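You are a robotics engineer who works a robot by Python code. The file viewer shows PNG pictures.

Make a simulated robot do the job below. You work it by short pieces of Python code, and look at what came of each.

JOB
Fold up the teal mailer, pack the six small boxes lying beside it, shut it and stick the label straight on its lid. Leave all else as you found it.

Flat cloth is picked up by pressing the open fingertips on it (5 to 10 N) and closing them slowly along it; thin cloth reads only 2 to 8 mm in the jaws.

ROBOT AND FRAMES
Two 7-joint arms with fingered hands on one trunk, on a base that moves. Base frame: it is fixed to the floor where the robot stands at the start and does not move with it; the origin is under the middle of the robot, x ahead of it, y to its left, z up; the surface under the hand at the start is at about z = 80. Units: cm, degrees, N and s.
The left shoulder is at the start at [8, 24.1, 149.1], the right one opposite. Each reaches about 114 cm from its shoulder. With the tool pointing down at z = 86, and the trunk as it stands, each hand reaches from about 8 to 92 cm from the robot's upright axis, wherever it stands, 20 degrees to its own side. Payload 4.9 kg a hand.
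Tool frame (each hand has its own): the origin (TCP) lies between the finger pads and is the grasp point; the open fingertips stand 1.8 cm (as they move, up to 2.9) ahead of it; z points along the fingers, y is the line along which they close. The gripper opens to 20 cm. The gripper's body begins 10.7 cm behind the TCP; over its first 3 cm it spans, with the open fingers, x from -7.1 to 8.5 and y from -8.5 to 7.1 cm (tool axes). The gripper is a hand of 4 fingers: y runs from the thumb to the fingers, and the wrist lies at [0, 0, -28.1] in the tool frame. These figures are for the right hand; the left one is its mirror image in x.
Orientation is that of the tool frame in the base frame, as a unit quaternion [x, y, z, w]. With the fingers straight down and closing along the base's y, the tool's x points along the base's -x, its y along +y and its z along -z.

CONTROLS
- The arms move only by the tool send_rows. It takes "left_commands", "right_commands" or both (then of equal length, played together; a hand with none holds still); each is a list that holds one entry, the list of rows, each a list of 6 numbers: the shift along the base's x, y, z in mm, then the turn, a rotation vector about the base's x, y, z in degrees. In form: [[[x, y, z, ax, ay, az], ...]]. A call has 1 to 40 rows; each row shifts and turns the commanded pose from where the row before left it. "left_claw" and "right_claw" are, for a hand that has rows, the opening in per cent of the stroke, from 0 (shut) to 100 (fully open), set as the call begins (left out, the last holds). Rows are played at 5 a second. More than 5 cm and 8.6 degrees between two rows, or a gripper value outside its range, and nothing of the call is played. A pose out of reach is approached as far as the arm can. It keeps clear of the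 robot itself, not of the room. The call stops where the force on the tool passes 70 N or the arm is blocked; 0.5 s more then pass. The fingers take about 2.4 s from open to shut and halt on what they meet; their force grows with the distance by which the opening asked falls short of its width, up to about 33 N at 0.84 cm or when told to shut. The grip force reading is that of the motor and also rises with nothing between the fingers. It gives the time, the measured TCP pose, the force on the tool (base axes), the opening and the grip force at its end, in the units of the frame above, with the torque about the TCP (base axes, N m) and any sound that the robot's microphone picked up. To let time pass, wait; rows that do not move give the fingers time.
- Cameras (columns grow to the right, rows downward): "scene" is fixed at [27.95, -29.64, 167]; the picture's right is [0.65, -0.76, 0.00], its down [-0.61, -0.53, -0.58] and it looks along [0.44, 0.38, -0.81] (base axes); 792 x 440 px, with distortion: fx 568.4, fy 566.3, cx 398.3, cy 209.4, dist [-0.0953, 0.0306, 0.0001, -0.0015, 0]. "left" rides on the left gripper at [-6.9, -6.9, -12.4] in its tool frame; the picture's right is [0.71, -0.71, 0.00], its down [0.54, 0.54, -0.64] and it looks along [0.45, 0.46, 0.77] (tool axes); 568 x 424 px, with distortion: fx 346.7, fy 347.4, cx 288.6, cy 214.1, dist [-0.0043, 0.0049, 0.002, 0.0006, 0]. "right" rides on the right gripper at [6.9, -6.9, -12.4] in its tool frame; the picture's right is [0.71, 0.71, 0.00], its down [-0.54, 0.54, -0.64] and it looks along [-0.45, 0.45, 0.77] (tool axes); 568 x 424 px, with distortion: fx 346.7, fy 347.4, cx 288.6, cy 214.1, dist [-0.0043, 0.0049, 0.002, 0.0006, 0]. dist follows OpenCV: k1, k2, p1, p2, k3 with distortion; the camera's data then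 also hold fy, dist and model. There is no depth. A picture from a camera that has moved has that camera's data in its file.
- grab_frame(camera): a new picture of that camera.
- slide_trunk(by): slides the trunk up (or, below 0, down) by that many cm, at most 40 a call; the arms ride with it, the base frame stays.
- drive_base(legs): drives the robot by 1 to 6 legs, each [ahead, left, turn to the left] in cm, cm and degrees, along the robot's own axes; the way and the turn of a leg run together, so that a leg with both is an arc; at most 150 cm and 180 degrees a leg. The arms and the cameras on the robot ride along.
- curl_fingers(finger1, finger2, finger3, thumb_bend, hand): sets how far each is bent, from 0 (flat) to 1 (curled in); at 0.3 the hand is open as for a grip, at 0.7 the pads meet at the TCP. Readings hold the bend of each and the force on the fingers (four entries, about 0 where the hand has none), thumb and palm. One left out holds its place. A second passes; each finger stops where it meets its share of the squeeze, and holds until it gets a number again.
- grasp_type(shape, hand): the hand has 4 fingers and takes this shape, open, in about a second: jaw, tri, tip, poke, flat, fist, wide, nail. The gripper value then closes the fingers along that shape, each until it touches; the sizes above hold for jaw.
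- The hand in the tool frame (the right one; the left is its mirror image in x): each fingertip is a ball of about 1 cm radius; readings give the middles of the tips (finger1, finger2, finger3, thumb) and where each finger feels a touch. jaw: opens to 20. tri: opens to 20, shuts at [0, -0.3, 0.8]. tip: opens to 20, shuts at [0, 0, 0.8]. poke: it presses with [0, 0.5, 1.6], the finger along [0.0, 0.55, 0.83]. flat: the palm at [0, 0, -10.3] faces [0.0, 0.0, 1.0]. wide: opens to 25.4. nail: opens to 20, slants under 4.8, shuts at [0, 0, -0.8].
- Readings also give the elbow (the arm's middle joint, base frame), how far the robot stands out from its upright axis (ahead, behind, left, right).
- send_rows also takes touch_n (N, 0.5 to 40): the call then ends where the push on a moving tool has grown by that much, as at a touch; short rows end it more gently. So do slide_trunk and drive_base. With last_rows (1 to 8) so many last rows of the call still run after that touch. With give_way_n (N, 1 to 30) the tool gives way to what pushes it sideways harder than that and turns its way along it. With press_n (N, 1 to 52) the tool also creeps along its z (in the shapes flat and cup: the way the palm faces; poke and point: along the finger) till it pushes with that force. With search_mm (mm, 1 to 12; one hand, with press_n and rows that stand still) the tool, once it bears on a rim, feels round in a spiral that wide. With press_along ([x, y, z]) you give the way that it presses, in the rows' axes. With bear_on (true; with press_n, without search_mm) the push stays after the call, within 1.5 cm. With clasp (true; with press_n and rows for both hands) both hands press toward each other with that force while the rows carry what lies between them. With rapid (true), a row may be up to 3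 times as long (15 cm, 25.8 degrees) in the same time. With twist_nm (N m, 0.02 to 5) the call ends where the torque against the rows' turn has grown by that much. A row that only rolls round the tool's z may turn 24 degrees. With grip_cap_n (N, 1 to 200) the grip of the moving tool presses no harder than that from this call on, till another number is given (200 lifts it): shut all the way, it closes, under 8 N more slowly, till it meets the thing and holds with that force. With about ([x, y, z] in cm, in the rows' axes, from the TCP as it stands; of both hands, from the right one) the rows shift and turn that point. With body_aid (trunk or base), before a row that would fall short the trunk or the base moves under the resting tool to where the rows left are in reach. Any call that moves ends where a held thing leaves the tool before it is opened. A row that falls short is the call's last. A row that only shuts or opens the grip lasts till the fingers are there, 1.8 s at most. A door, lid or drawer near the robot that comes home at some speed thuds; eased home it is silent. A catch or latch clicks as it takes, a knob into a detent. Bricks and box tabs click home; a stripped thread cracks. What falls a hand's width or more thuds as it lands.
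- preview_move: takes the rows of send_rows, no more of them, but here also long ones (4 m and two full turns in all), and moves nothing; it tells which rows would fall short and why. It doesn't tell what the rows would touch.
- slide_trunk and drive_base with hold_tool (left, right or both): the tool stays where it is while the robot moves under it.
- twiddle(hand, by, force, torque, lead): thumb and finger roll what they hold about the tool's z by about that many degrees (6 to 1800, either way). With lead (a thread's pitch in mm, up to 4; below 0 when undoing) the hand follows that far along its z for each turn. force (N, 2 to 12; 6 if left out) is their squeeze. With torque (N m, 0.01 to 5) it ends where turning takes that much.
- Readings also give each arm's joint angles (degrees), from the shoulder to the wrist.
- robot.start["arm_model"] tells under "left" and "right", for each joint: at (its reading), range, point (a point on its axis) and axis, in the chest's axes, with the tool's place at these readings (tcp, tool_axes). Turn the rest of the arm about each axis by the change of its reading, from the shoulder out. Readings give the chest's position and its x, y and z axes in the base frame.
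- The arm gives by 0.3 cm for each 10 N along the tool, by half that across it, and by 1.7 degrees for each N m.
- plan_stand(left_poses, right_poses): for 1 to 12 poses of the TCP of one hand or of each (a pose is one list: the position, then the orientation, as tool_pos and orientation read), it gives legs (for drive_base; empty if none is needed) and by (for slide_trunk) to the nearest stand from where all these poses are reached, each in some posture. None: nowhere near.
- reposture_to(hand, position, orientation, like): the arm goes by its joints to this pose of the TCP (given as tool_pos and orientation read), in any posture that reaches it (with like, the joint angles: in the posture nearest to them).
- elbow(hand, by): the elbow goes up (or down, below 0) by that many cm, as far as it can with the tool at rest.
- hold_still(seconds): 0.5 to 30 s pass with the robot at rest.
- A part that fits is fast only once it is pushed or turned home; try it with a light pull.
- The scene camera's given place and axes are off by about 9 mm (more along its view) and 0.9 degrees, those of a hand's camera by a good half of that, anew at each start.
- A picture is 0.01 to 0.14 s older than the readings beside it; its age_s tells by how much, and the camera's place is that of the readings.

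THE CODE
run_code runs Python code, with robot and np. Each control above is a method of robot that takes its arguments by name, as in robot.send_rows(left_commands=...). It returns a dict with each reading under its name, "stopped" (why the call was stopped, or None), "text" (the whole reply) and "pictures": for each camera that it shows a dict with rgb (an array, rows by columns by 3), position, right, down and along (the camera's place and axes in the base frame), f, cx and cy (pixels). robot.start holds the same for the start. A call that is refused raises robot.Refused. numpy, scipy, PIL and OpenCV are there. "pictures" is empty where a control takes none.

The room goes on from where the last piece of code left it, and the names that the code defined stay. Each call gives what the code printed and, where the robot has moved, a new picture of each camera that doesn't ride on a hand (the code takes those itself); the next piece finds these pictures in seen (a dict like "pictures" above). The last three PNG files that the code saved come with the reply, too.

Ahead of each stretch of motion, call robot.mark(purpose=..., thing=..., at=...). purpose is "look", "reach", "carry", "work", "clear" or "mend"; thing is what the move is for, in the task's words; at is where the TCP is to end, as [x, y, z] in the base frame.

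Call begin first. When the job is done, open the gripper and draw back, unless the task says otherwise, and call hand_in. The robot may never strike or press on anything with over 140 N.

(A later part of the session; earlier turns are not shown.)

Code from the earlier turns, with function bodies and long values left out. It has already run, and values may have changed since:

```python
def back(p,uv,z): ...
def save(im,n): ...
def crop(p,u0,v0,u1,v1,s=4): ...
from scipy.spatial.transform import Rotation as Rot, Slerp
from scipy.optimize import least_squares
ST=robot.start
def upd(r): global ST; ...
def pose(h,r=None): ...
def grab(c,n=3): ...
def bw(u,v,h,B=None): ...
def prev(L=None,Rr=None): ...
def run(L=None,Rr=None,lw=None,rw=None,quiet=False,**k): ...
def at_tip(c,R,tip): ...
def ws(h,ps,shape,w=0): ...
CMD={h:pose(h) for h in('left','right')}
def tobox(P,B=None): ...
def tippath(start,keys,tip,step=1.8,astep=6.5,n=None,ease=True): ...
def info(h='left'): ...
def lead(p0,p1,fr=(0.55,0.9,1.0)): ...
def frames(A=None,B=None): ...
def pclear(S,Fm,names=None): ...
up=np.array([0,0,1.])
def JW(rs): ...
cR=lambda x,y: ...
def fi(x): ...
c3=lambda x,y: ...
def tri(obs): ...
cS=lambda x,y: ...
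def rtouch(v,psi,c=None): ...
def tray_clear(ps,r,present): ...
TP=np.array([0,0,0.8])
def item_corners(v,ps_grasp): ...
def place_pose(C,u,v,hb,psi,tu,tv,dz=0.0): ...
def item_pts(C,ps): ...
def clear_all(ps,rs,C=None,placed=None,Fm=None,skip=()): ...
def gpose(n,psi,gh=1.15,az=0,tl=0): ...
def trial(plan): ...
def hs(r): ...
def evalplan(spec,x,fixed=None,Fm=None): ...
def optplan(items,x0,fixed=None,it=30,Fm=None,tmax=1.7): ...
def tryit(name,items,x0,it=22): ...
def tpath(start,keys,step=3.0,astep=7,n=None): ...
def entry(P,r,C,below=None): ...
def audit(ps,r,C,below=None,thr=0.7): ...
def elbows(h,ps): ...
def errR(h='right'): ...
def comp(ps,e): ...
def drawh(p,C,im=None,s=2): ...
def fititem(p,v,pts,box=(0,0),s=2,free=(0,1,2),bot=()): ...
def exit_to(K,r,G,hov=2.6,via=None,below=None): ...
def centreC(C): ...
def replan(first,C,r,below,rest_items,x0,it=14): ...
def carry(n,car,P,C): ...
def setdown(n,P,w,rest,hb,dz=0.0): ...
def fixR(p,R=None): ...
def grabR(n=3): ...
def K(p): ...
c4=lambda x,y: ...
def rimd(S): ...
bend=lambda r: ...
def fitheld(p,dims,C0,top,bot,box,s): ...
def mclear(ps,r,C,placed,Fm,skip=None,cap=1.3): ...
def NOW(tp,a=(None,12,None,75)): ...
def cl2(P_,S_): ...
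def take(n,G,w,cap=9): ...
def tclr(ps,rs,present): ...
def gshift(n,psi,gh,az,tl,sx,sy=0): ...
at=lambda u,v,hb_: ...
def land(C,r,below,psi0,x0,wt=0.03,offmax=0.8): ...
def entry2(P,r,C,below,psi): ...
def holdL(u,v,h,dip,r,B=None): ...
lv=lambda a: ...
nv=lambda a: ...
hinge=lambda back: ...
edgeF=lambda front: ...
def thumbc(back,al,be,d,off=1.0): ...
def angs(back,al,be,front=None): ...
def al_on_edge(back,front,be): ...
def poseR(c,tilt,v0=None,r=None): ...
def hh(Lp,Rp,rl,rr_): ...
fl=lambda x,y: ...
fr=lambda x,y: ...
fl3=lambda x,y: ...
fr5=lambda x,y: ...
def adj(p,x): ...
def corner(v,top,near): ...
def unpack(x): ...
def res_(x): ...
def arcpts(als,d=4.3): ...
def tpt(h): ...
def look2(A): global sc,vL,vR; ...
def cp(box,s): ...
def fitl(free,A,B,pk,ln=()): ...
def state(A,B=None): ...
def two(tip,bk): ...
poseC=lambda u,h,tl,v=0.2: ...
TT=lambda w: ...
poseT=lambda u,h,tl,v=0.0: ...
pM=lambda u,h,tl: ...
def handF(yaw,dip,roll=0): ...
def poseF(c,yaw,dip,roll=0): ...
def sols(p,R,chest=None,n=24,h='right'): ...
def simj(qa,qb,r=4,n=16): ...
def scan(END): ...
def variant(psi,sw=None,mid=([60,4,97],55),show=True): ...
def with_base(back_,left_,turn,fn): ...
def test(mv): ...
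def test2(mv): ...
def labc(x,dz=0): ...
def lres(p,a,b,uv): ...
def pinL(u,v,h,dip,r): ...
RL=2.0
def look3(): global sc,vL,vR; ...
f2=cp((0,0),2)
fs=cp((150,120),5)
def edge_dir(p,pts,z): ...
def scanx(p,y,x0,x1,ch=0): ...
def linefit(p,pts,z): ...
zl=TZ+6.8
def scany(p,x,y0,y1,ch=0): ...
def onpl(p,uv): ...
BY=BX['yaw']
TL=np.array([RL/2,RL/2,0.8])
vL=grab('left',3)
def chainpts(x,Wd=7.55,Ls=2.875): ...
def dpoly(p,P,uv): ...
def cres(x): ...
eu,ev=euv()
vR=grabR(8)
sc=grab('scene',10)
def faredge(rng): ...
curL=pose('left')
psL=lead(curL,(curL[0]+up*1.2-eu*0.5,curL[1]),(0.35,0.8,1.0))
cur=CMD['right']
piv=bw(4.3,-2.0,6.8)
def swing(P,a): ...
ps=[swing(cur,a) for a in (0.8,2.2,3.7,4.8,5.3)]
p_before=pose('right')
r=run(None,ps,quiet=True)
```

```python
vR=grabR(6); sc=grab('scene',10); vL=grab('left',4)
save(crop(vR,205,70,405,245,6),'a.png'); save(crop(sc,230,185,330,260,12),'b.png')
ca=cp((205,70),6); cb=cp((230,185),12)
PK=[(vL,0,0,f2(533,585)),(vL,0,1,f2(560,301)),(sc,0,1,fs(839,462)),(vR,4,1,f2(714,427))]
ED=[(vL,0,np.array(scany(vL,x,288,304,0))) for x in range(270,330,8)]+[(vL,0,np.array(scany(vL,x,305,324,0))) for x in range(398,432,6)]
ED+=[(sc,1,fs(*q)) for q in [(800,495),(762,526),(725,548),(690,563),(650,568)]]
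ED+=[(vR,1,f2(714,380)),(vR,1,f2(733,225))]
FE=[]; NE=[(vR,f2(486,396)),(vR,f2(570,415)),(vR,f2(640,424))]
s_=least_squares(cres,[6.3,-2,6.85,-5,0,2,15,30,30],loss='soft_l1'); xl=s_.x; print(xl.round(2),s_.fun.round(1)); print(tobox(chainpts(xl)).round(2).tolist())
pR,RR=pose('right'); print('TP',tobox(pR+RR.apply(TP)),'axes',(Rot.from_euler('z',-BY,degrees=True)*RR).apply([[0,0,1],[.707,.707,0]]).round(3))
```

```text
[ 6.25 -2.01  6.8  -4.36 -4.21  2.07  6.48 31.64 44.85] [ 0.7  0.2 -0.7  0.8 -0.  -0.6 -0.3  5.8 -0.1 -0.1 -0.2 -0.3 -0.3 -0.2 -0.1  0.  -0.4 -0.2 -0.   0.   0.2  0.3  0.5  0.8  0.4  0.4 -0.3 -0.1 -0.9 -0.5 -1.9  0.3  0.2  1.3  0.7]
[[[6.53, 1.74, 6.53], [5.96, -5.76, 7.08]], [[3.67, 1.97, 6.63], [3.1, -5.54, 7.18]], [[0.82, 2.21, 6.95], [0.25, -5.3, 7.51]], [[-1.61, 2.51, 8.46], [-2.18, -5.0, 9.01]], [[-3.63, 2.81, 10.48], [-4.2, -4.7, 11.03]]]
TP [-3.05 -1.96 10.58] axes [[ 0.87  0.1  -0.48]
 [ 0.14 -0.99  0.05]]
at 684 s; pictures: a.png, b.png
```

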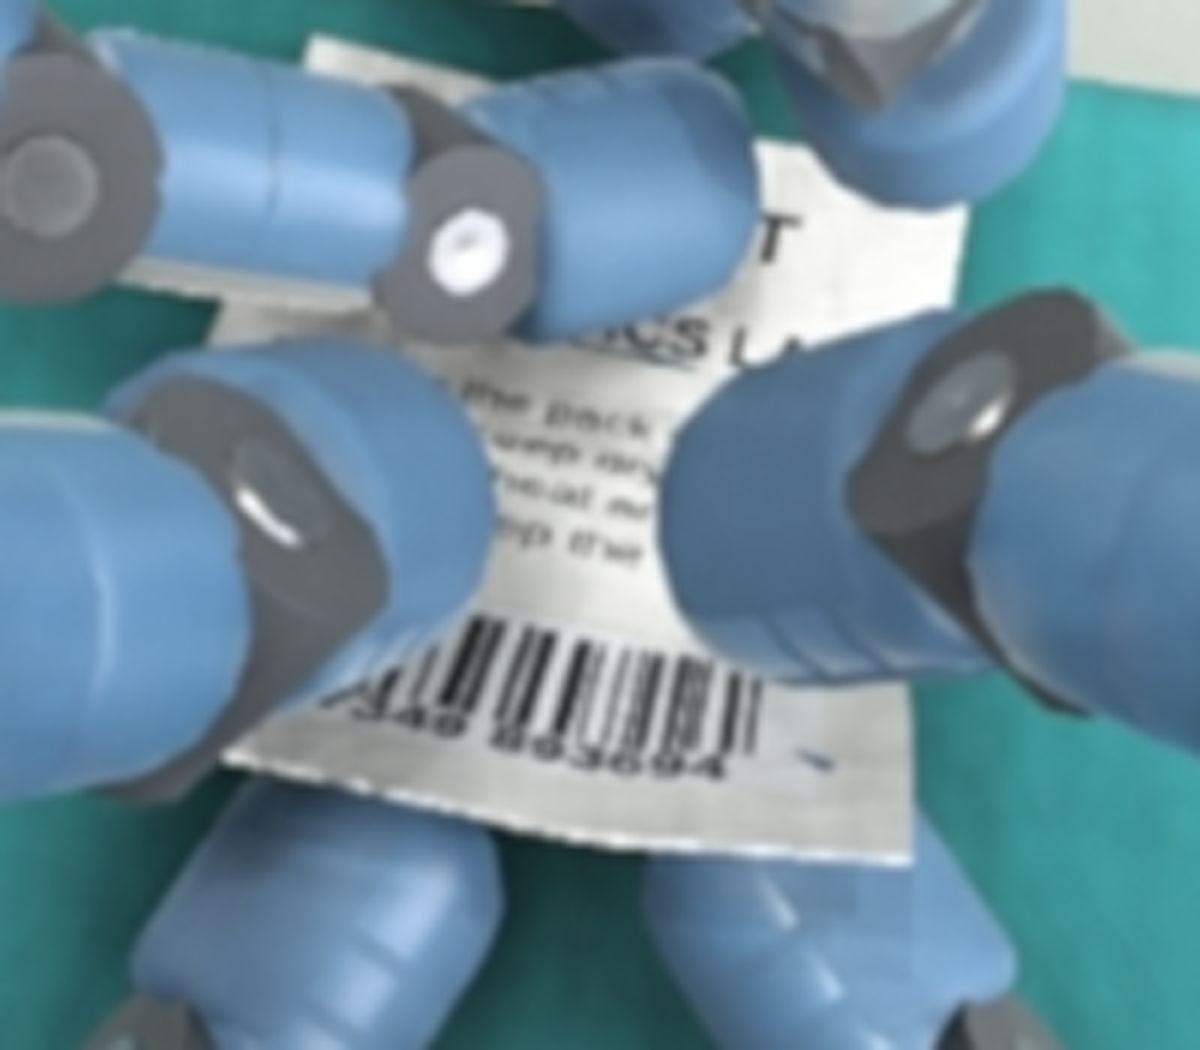

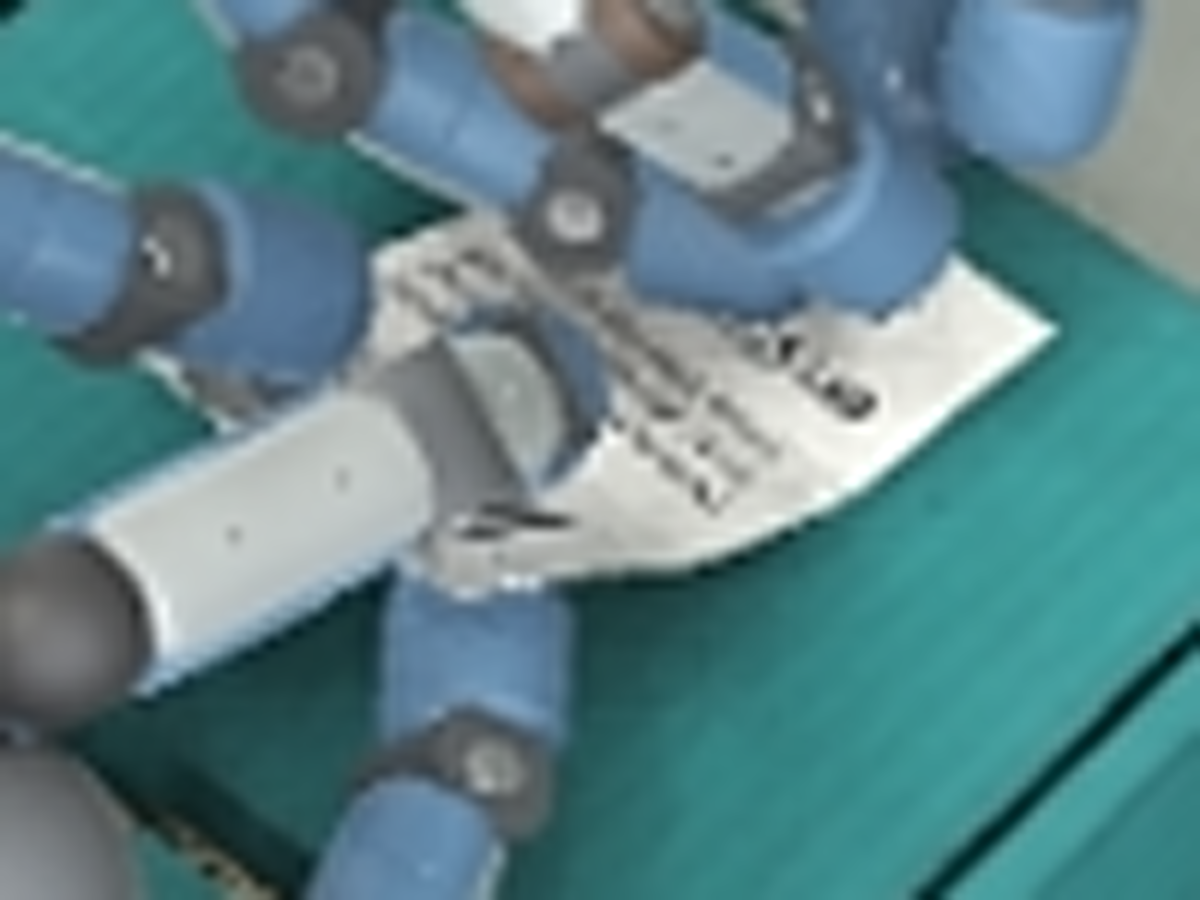

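```python
curL=pose('left'); HL=pinL(5.4,4.3,8.3,50,RL)
psL=tippath(curL,[pinL(5.55,-1.0,9.1,50,RL),pinL(5.45,3.0,9.1,50,RL),HL],TL,step=1.8,astep=5)
RP=handF(BY+2.0,28.5); KP=at_tip(bw(-3.05,-1.2,10.55),RP,TP)
psR=tippath(pose('right'),[KP],TP,n=len(psL))
PEEL=[at_tip(bw(-2.2,-1.25,11.9),handF(BY+2,31),TP),at_tip(bw(-1.2,-1.35,13.1),handF(BY+2,33),TP),at_tip(bw(-1.0,-1.35,15.3),handF(BY+2,33),TP)]
print(len(psL),[hh(a,b,RL,2.3) for a,b in zip(psL,psR)])
print([hh(pinL(5.4,4.3,7.9,50,RL),k,RL,1.1) for k in PEEL])
for u_ in (3.4,3.6):
  for (uu,hh_,dp) in [(-2.7,10.3,30),(-2.0,10.2,33),(-2.0,9.9,38)]:
    K_=at_tip(bw(uu,-2.05,hh_),handF(BY+7,dp),TP); S,lab=ws('right',K_,JW([2.8]*4)); d=pclear(S,frames()); k=min(d,key=lambda k:d[k].min())
    print(u_,uu,hh_,dp,hh(pinL(u_,-2.1,7.9,50,RL),K_,RL,2.4),k,lab[d[k].argmin()],round(d[k].min(),2))
pv=prev(psL+[psL[-1]]*3,psR+PEEL)
```

```text
6 [(np.float64(2.9), 'f4.0', 'f1.1'), (np.float64(3.2), 'f4.1', 'f1.2'), (np.float64(3.2), 'f4.1', 'f4.2'), (np.float64(3.3), 'f4.1', 'f4.2'), (np.float64(3.3), 'f4.1', 'f4.2'), (np.float64(3.3), 'f4.0', 'f4.1')]
[(np.float64(2.8), 'f4.0', 'f4.1'), (np.float64(1.9), 'f4.0', 'f4.1'), (np.float64(2.1), 'f4.0', 'f4.2')]
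3.4 -2.7 10.3 30 (np.float64(0.2), 'f4.1', 'f1.2') lid f3.1 0.29
3.4 -2.0 10.2 33 (np.float64(-0.4), 'f4.1', 'f1.2') lid f3.1 0.36
3.4 -2.0 9.9 38 (np.float64(-0.5), 'f4.1', 'f1.2') lid f3.1 0.34
3.6 -2.7 10.3 30 (np.float64(0.4), 'f4.1', 'f1.2') lid f3.1 0.29
3.6 -2.0 10.2 33 (np.float64(-0.2), 'f4.1', 'f1.2') lid f3.1 0.36
3.6 -2.0 9.9 38 (np.float64(-0.3), 'f4.1', 'f1.2') lid f3.1 0.34
every row is in reach
left fingertips at the last pose, as now bent (base frame): [[63.1, 26.1, 89.5], [62.9, 28.3, 87.7], [60.1, 28.1, 87.7], [60.2, 25.9, 89.5]]
right fingertips at the last pose, as now bent (base frame): [[56.6, 20.4, 96.7], [54.9, 20.2, 94.1], [54.6, 23.4, 94.1], [56.3, 23.6, 96.8]]
at 684 s; pictures: scene
```

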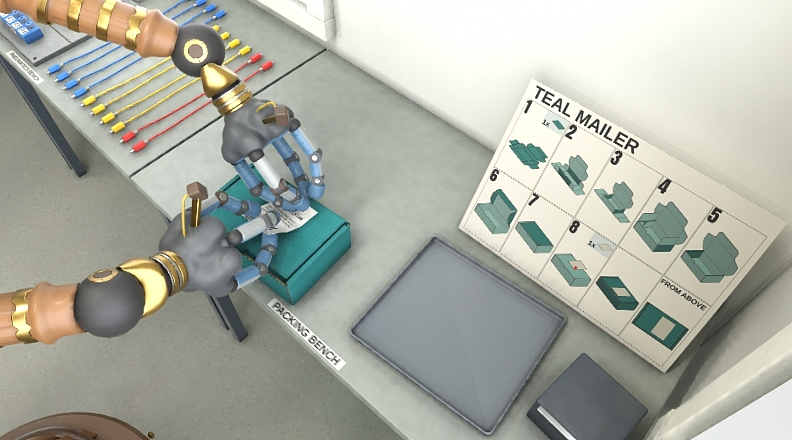

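```python
robot.mark(purpose='mend',thing='label (hold the lid, pinch the near end to peel the skew far end up)',at=[round(float(x),1) for x in KP[0]])
r=run(comp(psL,errR('left')),comp(psR,errR()),quiet=True); info('left'); info('right')
r=upd(robot.send_rows(left_commands=[[[0]*6]*3],press_n=9,press_along=[0,0,-1],bear_on=True)); CMD['left']=pose('left'); info('left'); print(tpt('left'))
look3()
```

```text
685.8 stop None w 1.97 F [-0.2, -0.6, -1.0] ff [0.0, 0.0, 0.0, 0.0, 0.1, 0.0] tips [[6.77, 2.13, 10.12], [6.85, 4.31, 8.17], [3.95, 4.27, 8.19], [3.97, 2.1, 9.99]] | other [0.1, 0.0, 0.3] [0.0, 0.0, 0.1, 0.0, 0.0, 0.1]
685.8 stop None w 2.56 F [0.1, 0.0, 0.3] ff [0.0, 0.0, 0.1, 0.0, 0.0, 0.1] tips [[-2.26, -2.87, 11.84], [-3.81, -2.82, 9.06], [-3.88, 0.32, 9.04], [-2.33, 0.5, 11.91]] | other [-0.2, -0.6, -1.0] [0.0, 0.0, 0.0, 0.0, 0.1, 0.0]
686.9 stop None w 1.97 F [-2.2, 0.8, 6.8] ff [0.0, 2.9, 4.3, 0.0, 0.0, 0.0] tips [[6.79, 2.24, 9.49], [6.78, 4.32, 7.79], [4.0, 4.13, 7.85], [3.99, 2.21, 9.36]] | other [-0.5, 0.0, -0.6] [0.1, 0.1, 0.0, 0.0, 0.0, 0.0]
[None, [6.73, 4.55, 6.76], [3.88, 4.28, 6.82], None]
at 687 s; pictures: scene, a.png, b.png, c.png
```

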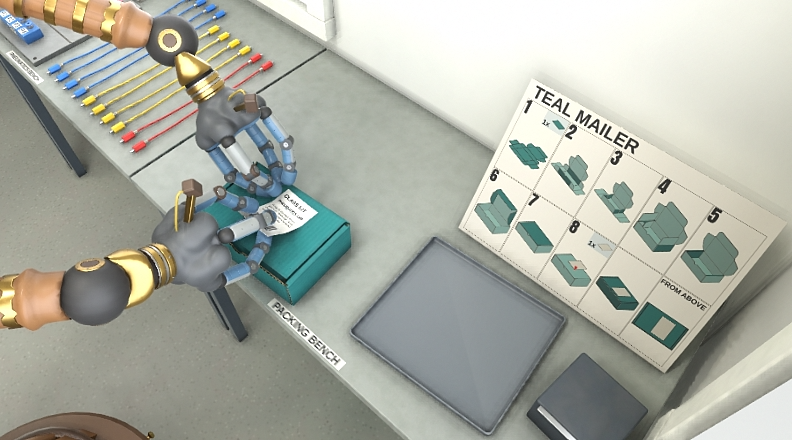

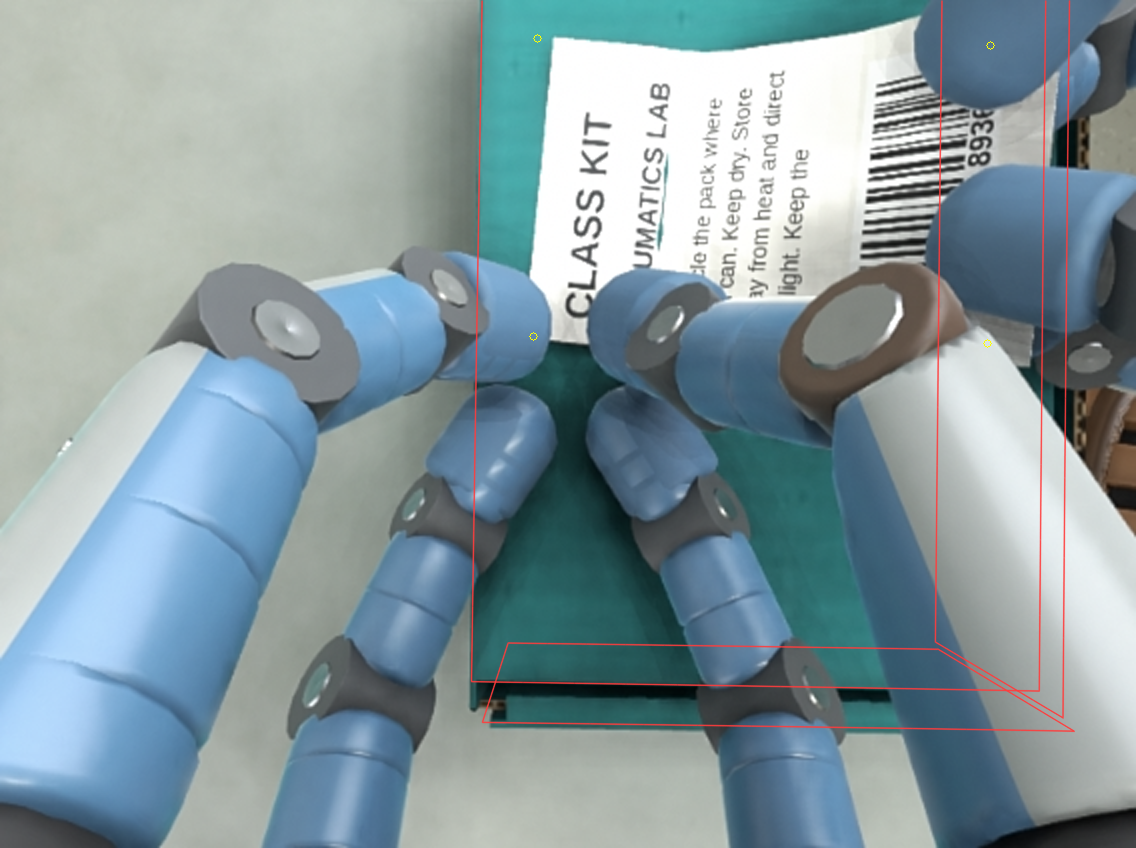

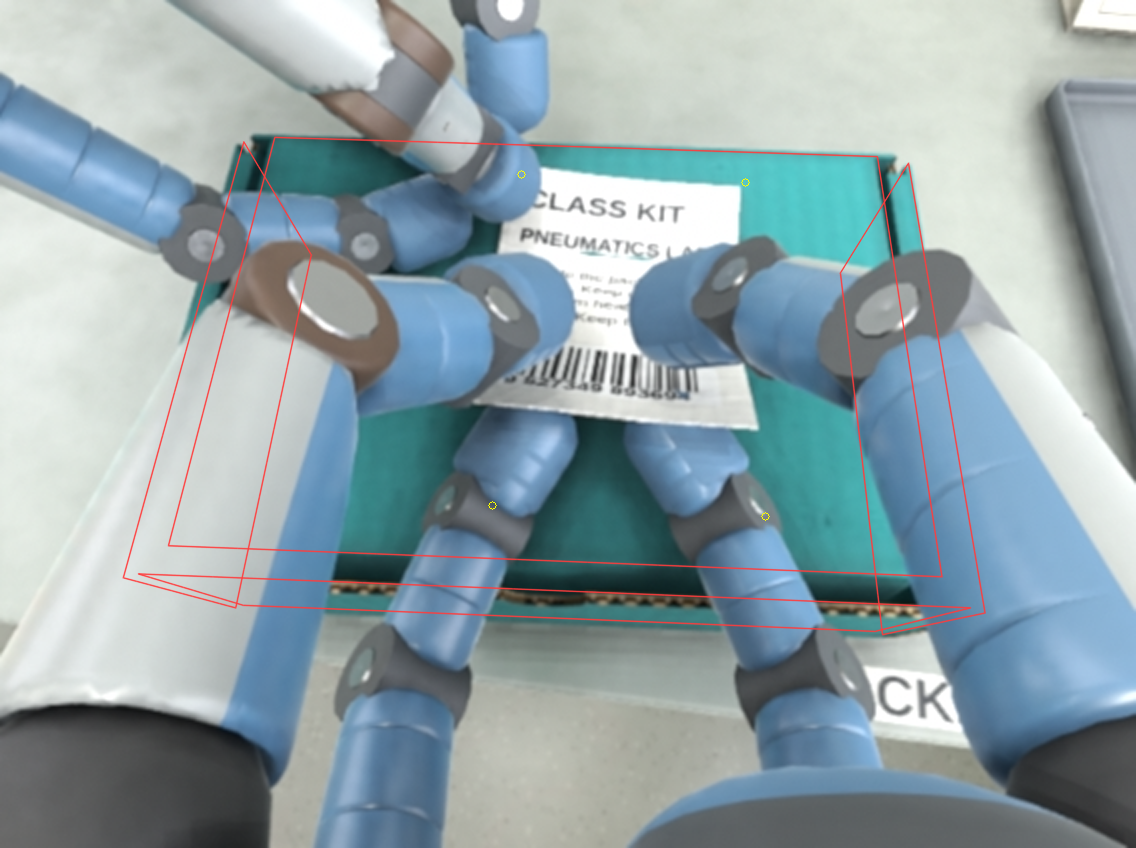

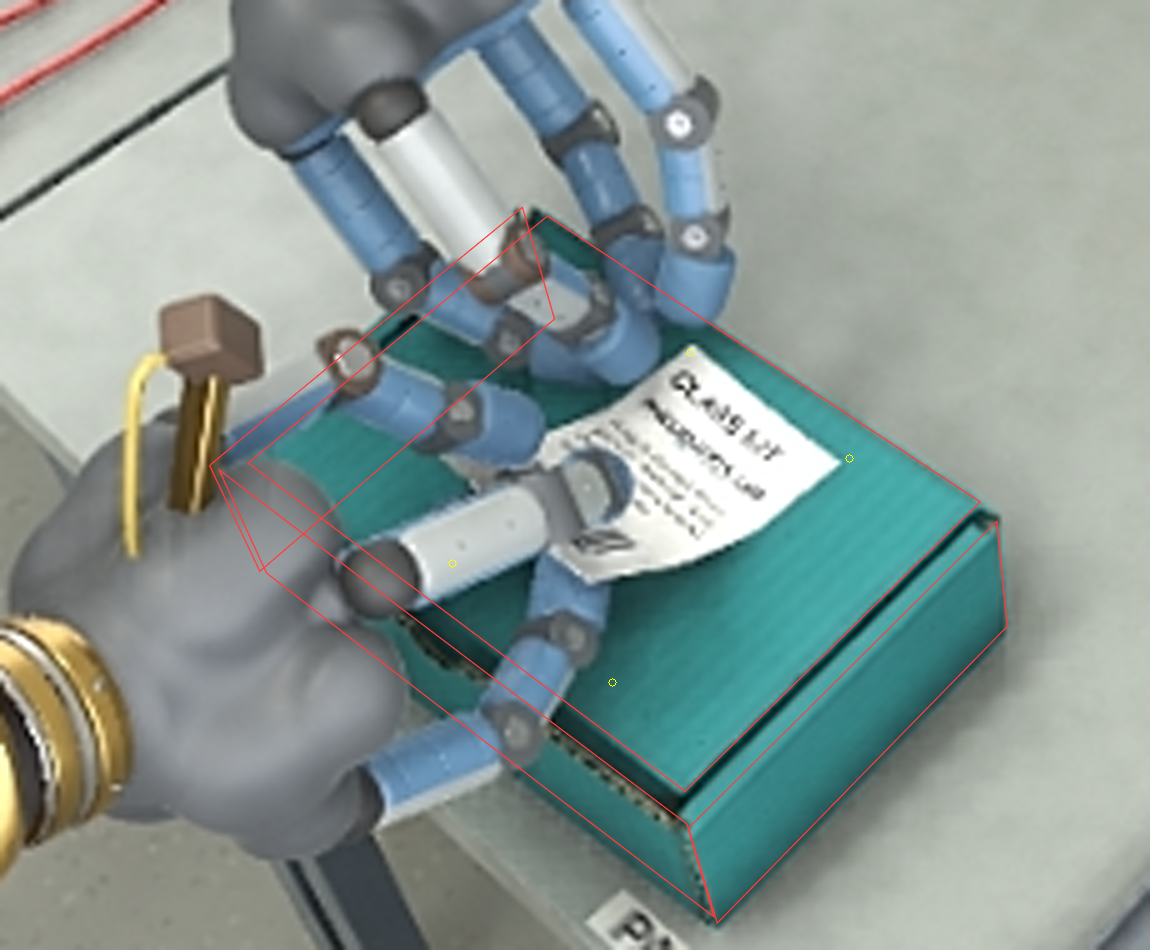

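```python
t0=ST['clock']
r=upd(robot.send_rows(right_commands=[[[0]*6]],right_claw=0,grip_cap_n=4)); print(ST['clock']-t0); info('right'); print(ST['right_fingertips'],ST.get('right_touch'),ST['right_grasp_force'])
vL=grab('left',3); vR=grabR(); sc=grab('scene',5)
save(crop(vL,250,0,568,200,4),'a.png'); save(crop(vR,205,70,405,245,6),'b.png'); save(crop(sc,225,180,330,260,11),'c.png')
```

```text
1.3000000000000682
688.2 stop None w 0.32 F [1.0, 1.0, 0.1] ff [0.1, 3.5, 3.1, 0.0, 5.2, 0.0] tips [[-2.7, -2.02, 11.2], [-3.38, -2.1, 9.65], [-3.43, -0.41, 9.77], [-2.63, -0.37, 11.27]] | other [-1.7, -1.1, 12.2] [0.0, 5.2, 6.1, 0.0, 0.0, 0.1]
[[1.09, 0.07, 0.73], [-0.07, 1.29, 0.88], [-1.17, 0.01, 0.83], [0.03, -1.19, 0.81]] [None, [0.18, 0.77, 0.89], [-0.58, -0.03, 0.79], [-0.15, -0.64, 0.78]] 3.3
at 688 s; pictures: scene, a.png, b.png, c.png
```

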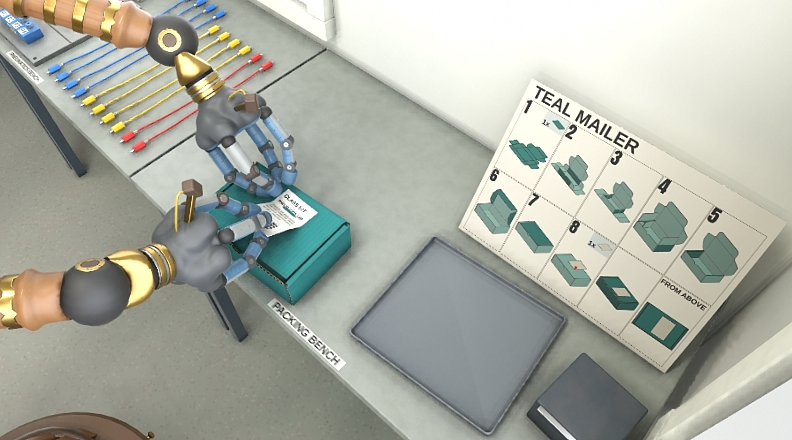

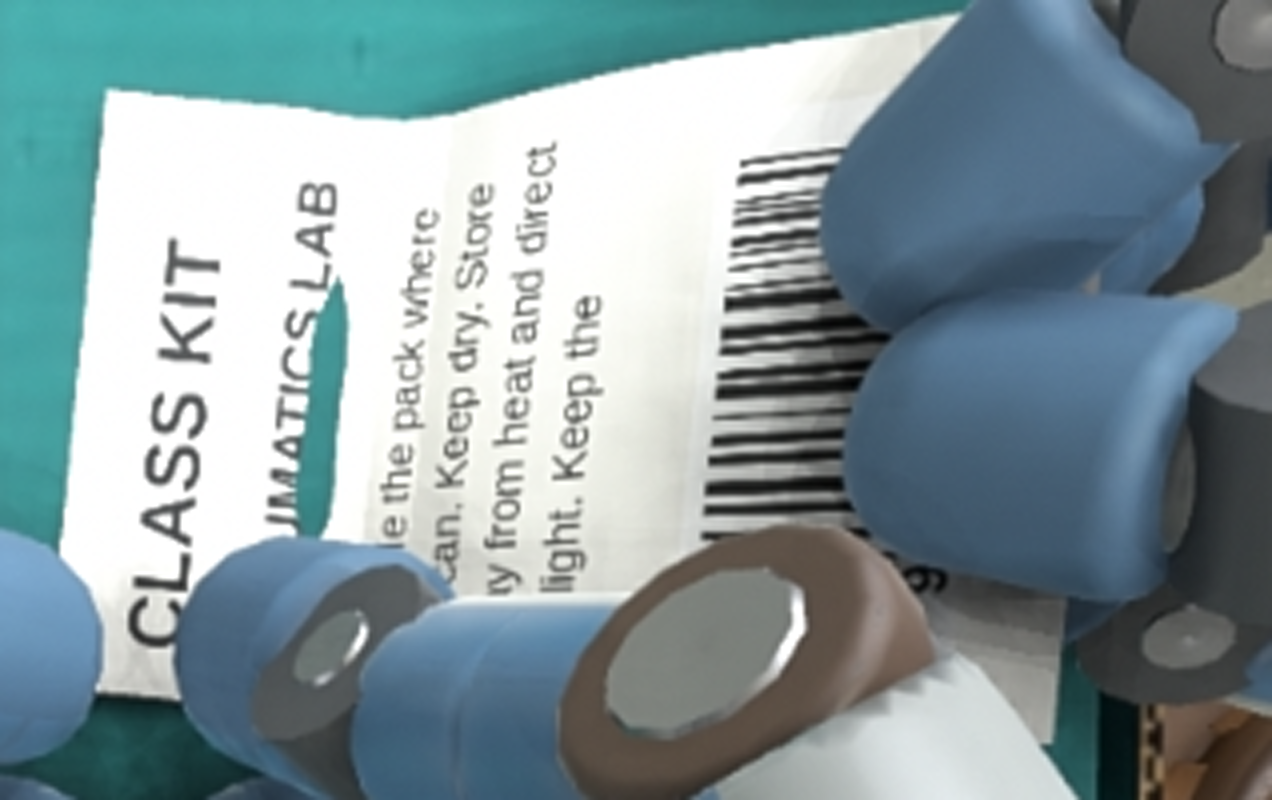

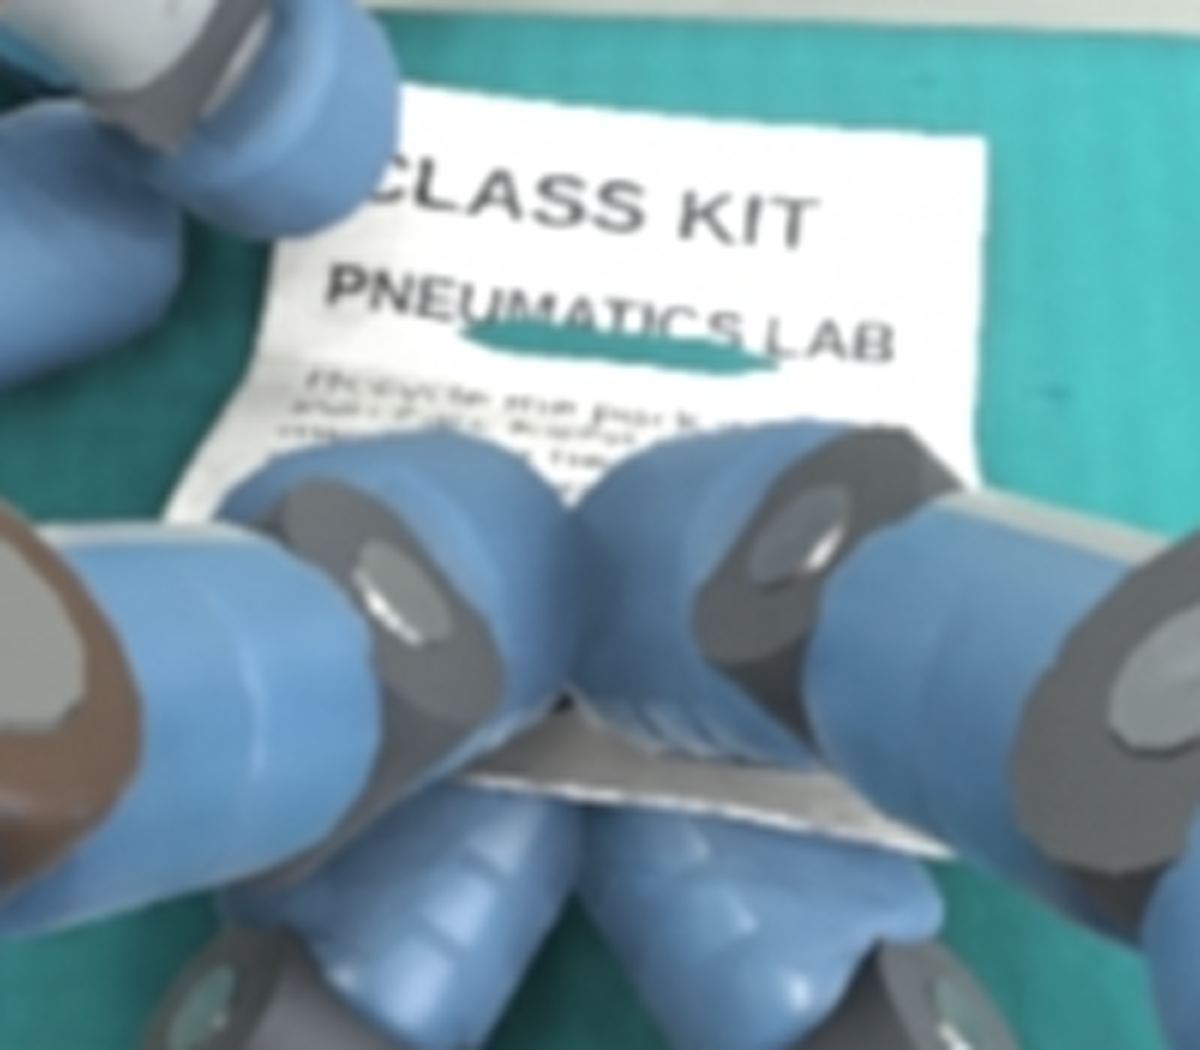

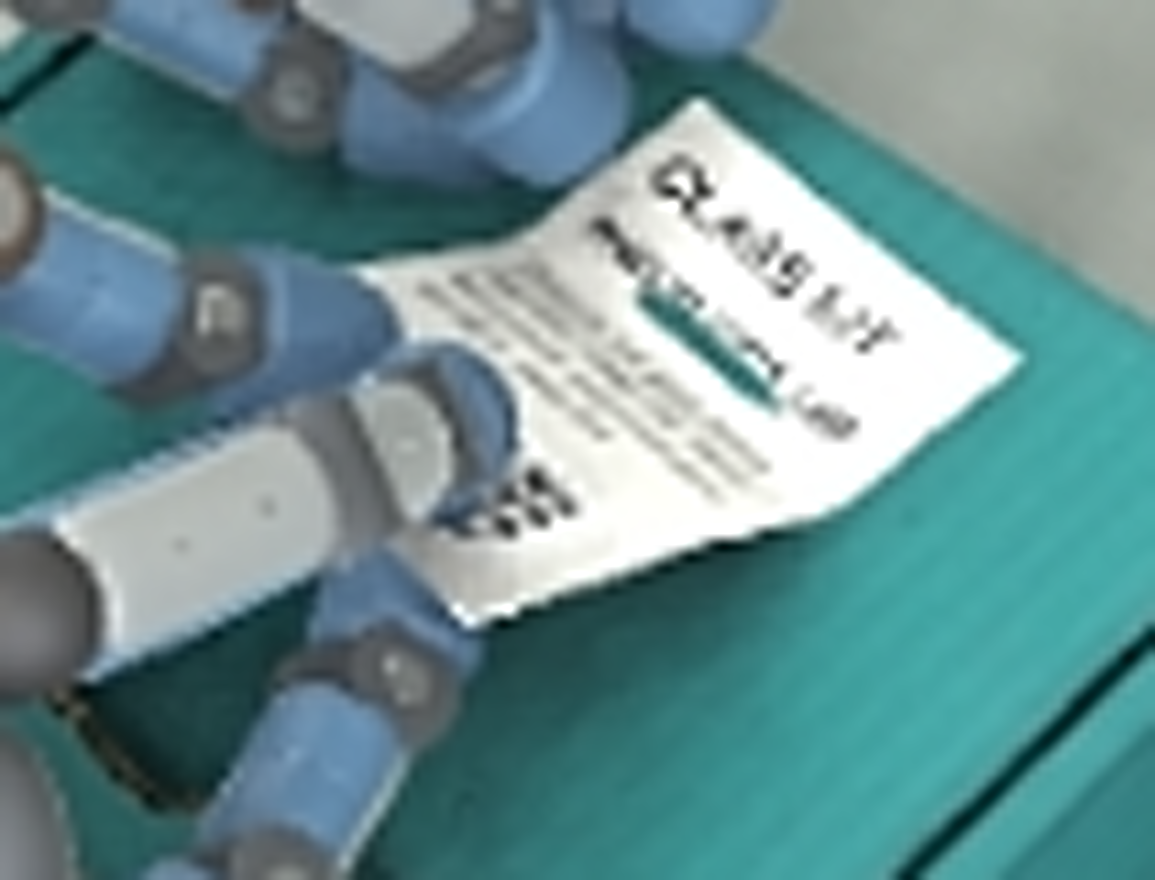

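```python
cur=pose('right'); print(tobox(cur[0]+cur[1].apply(TP)))
PEEL=[at_tip(bw(-2.2,-1.25,11.45),handF(BY+2,31),TP),at_tip(bw(-1.3,-1.35,12.3),handF(BY+2,33),TP),at_tip(bw(-1.0,-1.38,13.7),handF(BY+2,33),TP),at_tip(bw(-1.0,-1.38,15.3),handF(BY+2,33),TP)]
ps=tippath(cur,PEEL,TP,step=0.55,astep=2.0); print(len(ps))
robot.mark(purpose='mend',thing='label (peel the skew far end up)',at=[round(float(x),1) for x in PEEL[-1][0]])
r=run(None,comp(ps,errR()),quiet=True,touch_n=5); info('right'); info('left'); print(ST['right_fingertips'],ST.get('right_touch'))
cur=pose('right'); print(tobox(cur[0]+cur[1].apply(TP)))
look3()
```

```text
[-3.02 -1.21 10.53]
13
691.3 stop None w 0.28 F [0.6, 0.8, 0.4] ff [0.1, 3.6, 3.6, 0.1, 0.0, 0.0] tips [[-0.53, -2.08, 15.95], [-1.24, -2.19, 14.61], [-1.41, -0.45, 14.61], [-0.54, -0.55, 15.96]] | other [0.7, -0.5, 7.2] [0.0, 2.3, 6.0, 0.1, 0.2, 0.0]
691.3 stop None w 1.95 F [0.7, -0.5, 7.2] ff [0.0, 2.3, 6.0, 0.1, 0.2, 0.0] tips [[6.74, 2.15, 9.89], [6.83, 4.34, 7.82], [3.98, 4.28, 7.94], [3.94, 2.12, 9.76]] | other [0.6, 0.8, 0.4] [0.1, 3.6, 3.6, 0.1, 0.0, 0.0]
[[1.11, 0.06, 0.79], [0.11, 1.19, 0.92], [-1.17, 0.01, 0.83], [0.05, -1.04, 0.82]] [None, [0.28, 0.63, 0.92], [-0.7, -0.09, 0.81], None]
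[-0.95 -1.26 15.32]
at 691 s; pictures: scene, a.png, b.png, c.png
```

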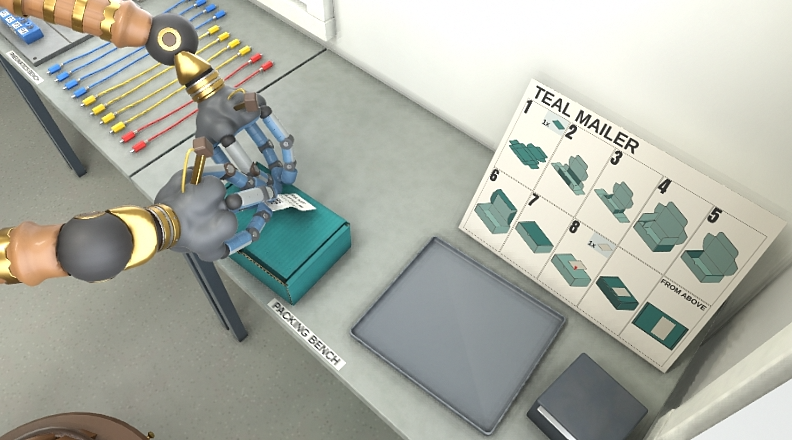

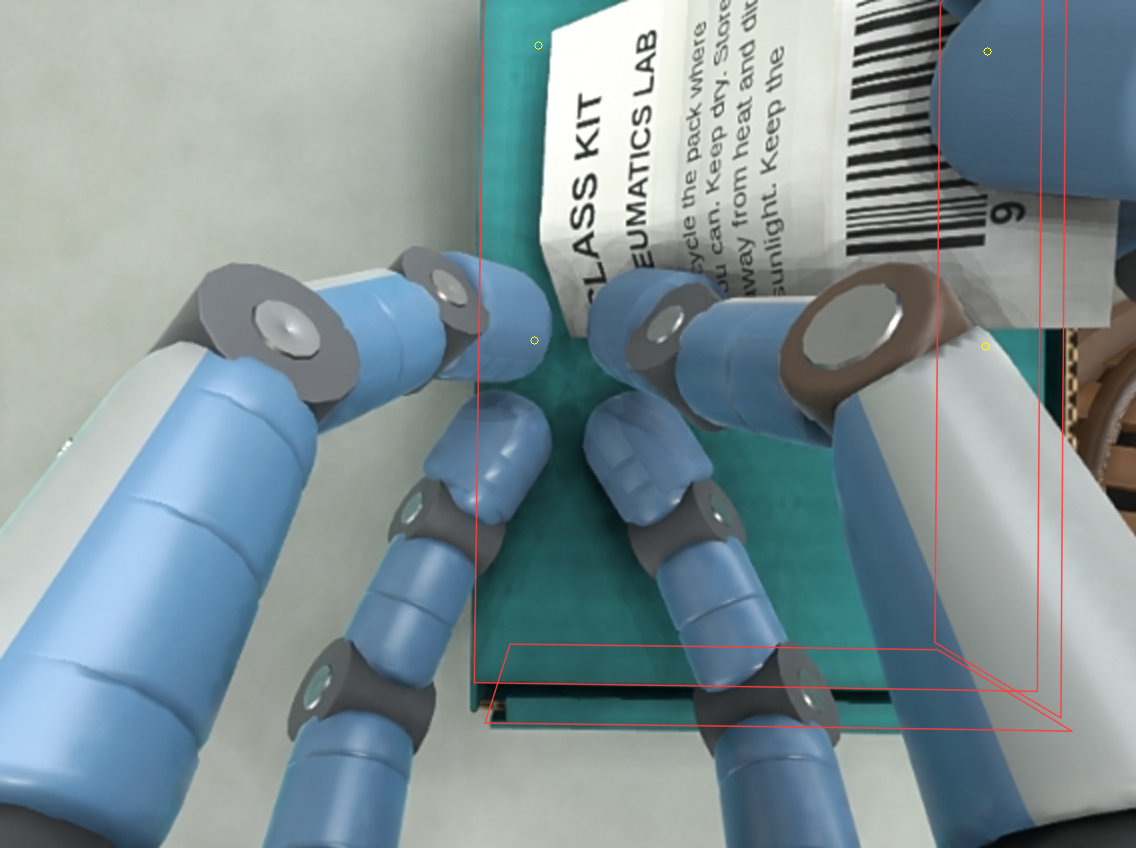

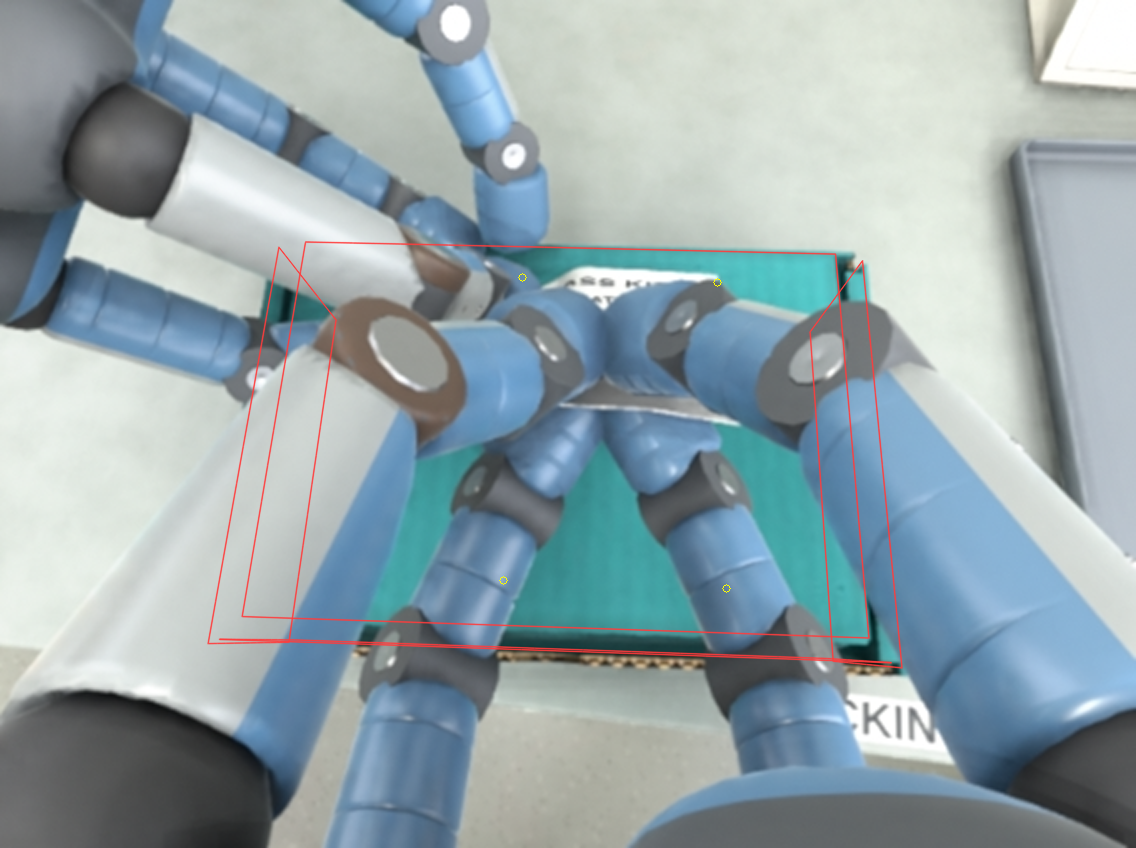

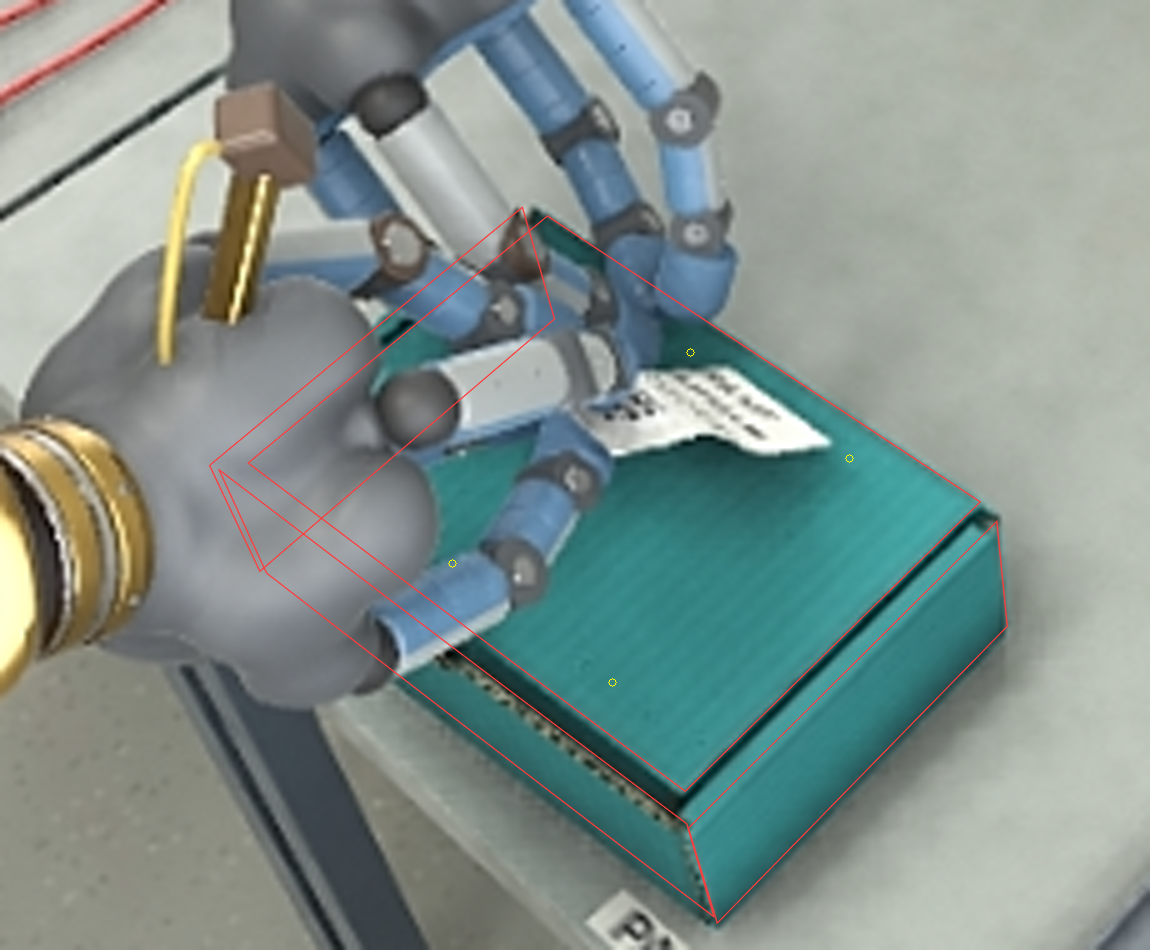

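```python
sc=grab('scene',10)
save(crop(vL,255,0,568,190,4),'a.png'); save(crop(sc,250,175,330,225,14),'b.png'); save(crop(vR,230,120,400,230,7),'c.png')
```

```text
at 691 s; pictures: a.png, b.png, c.png
```

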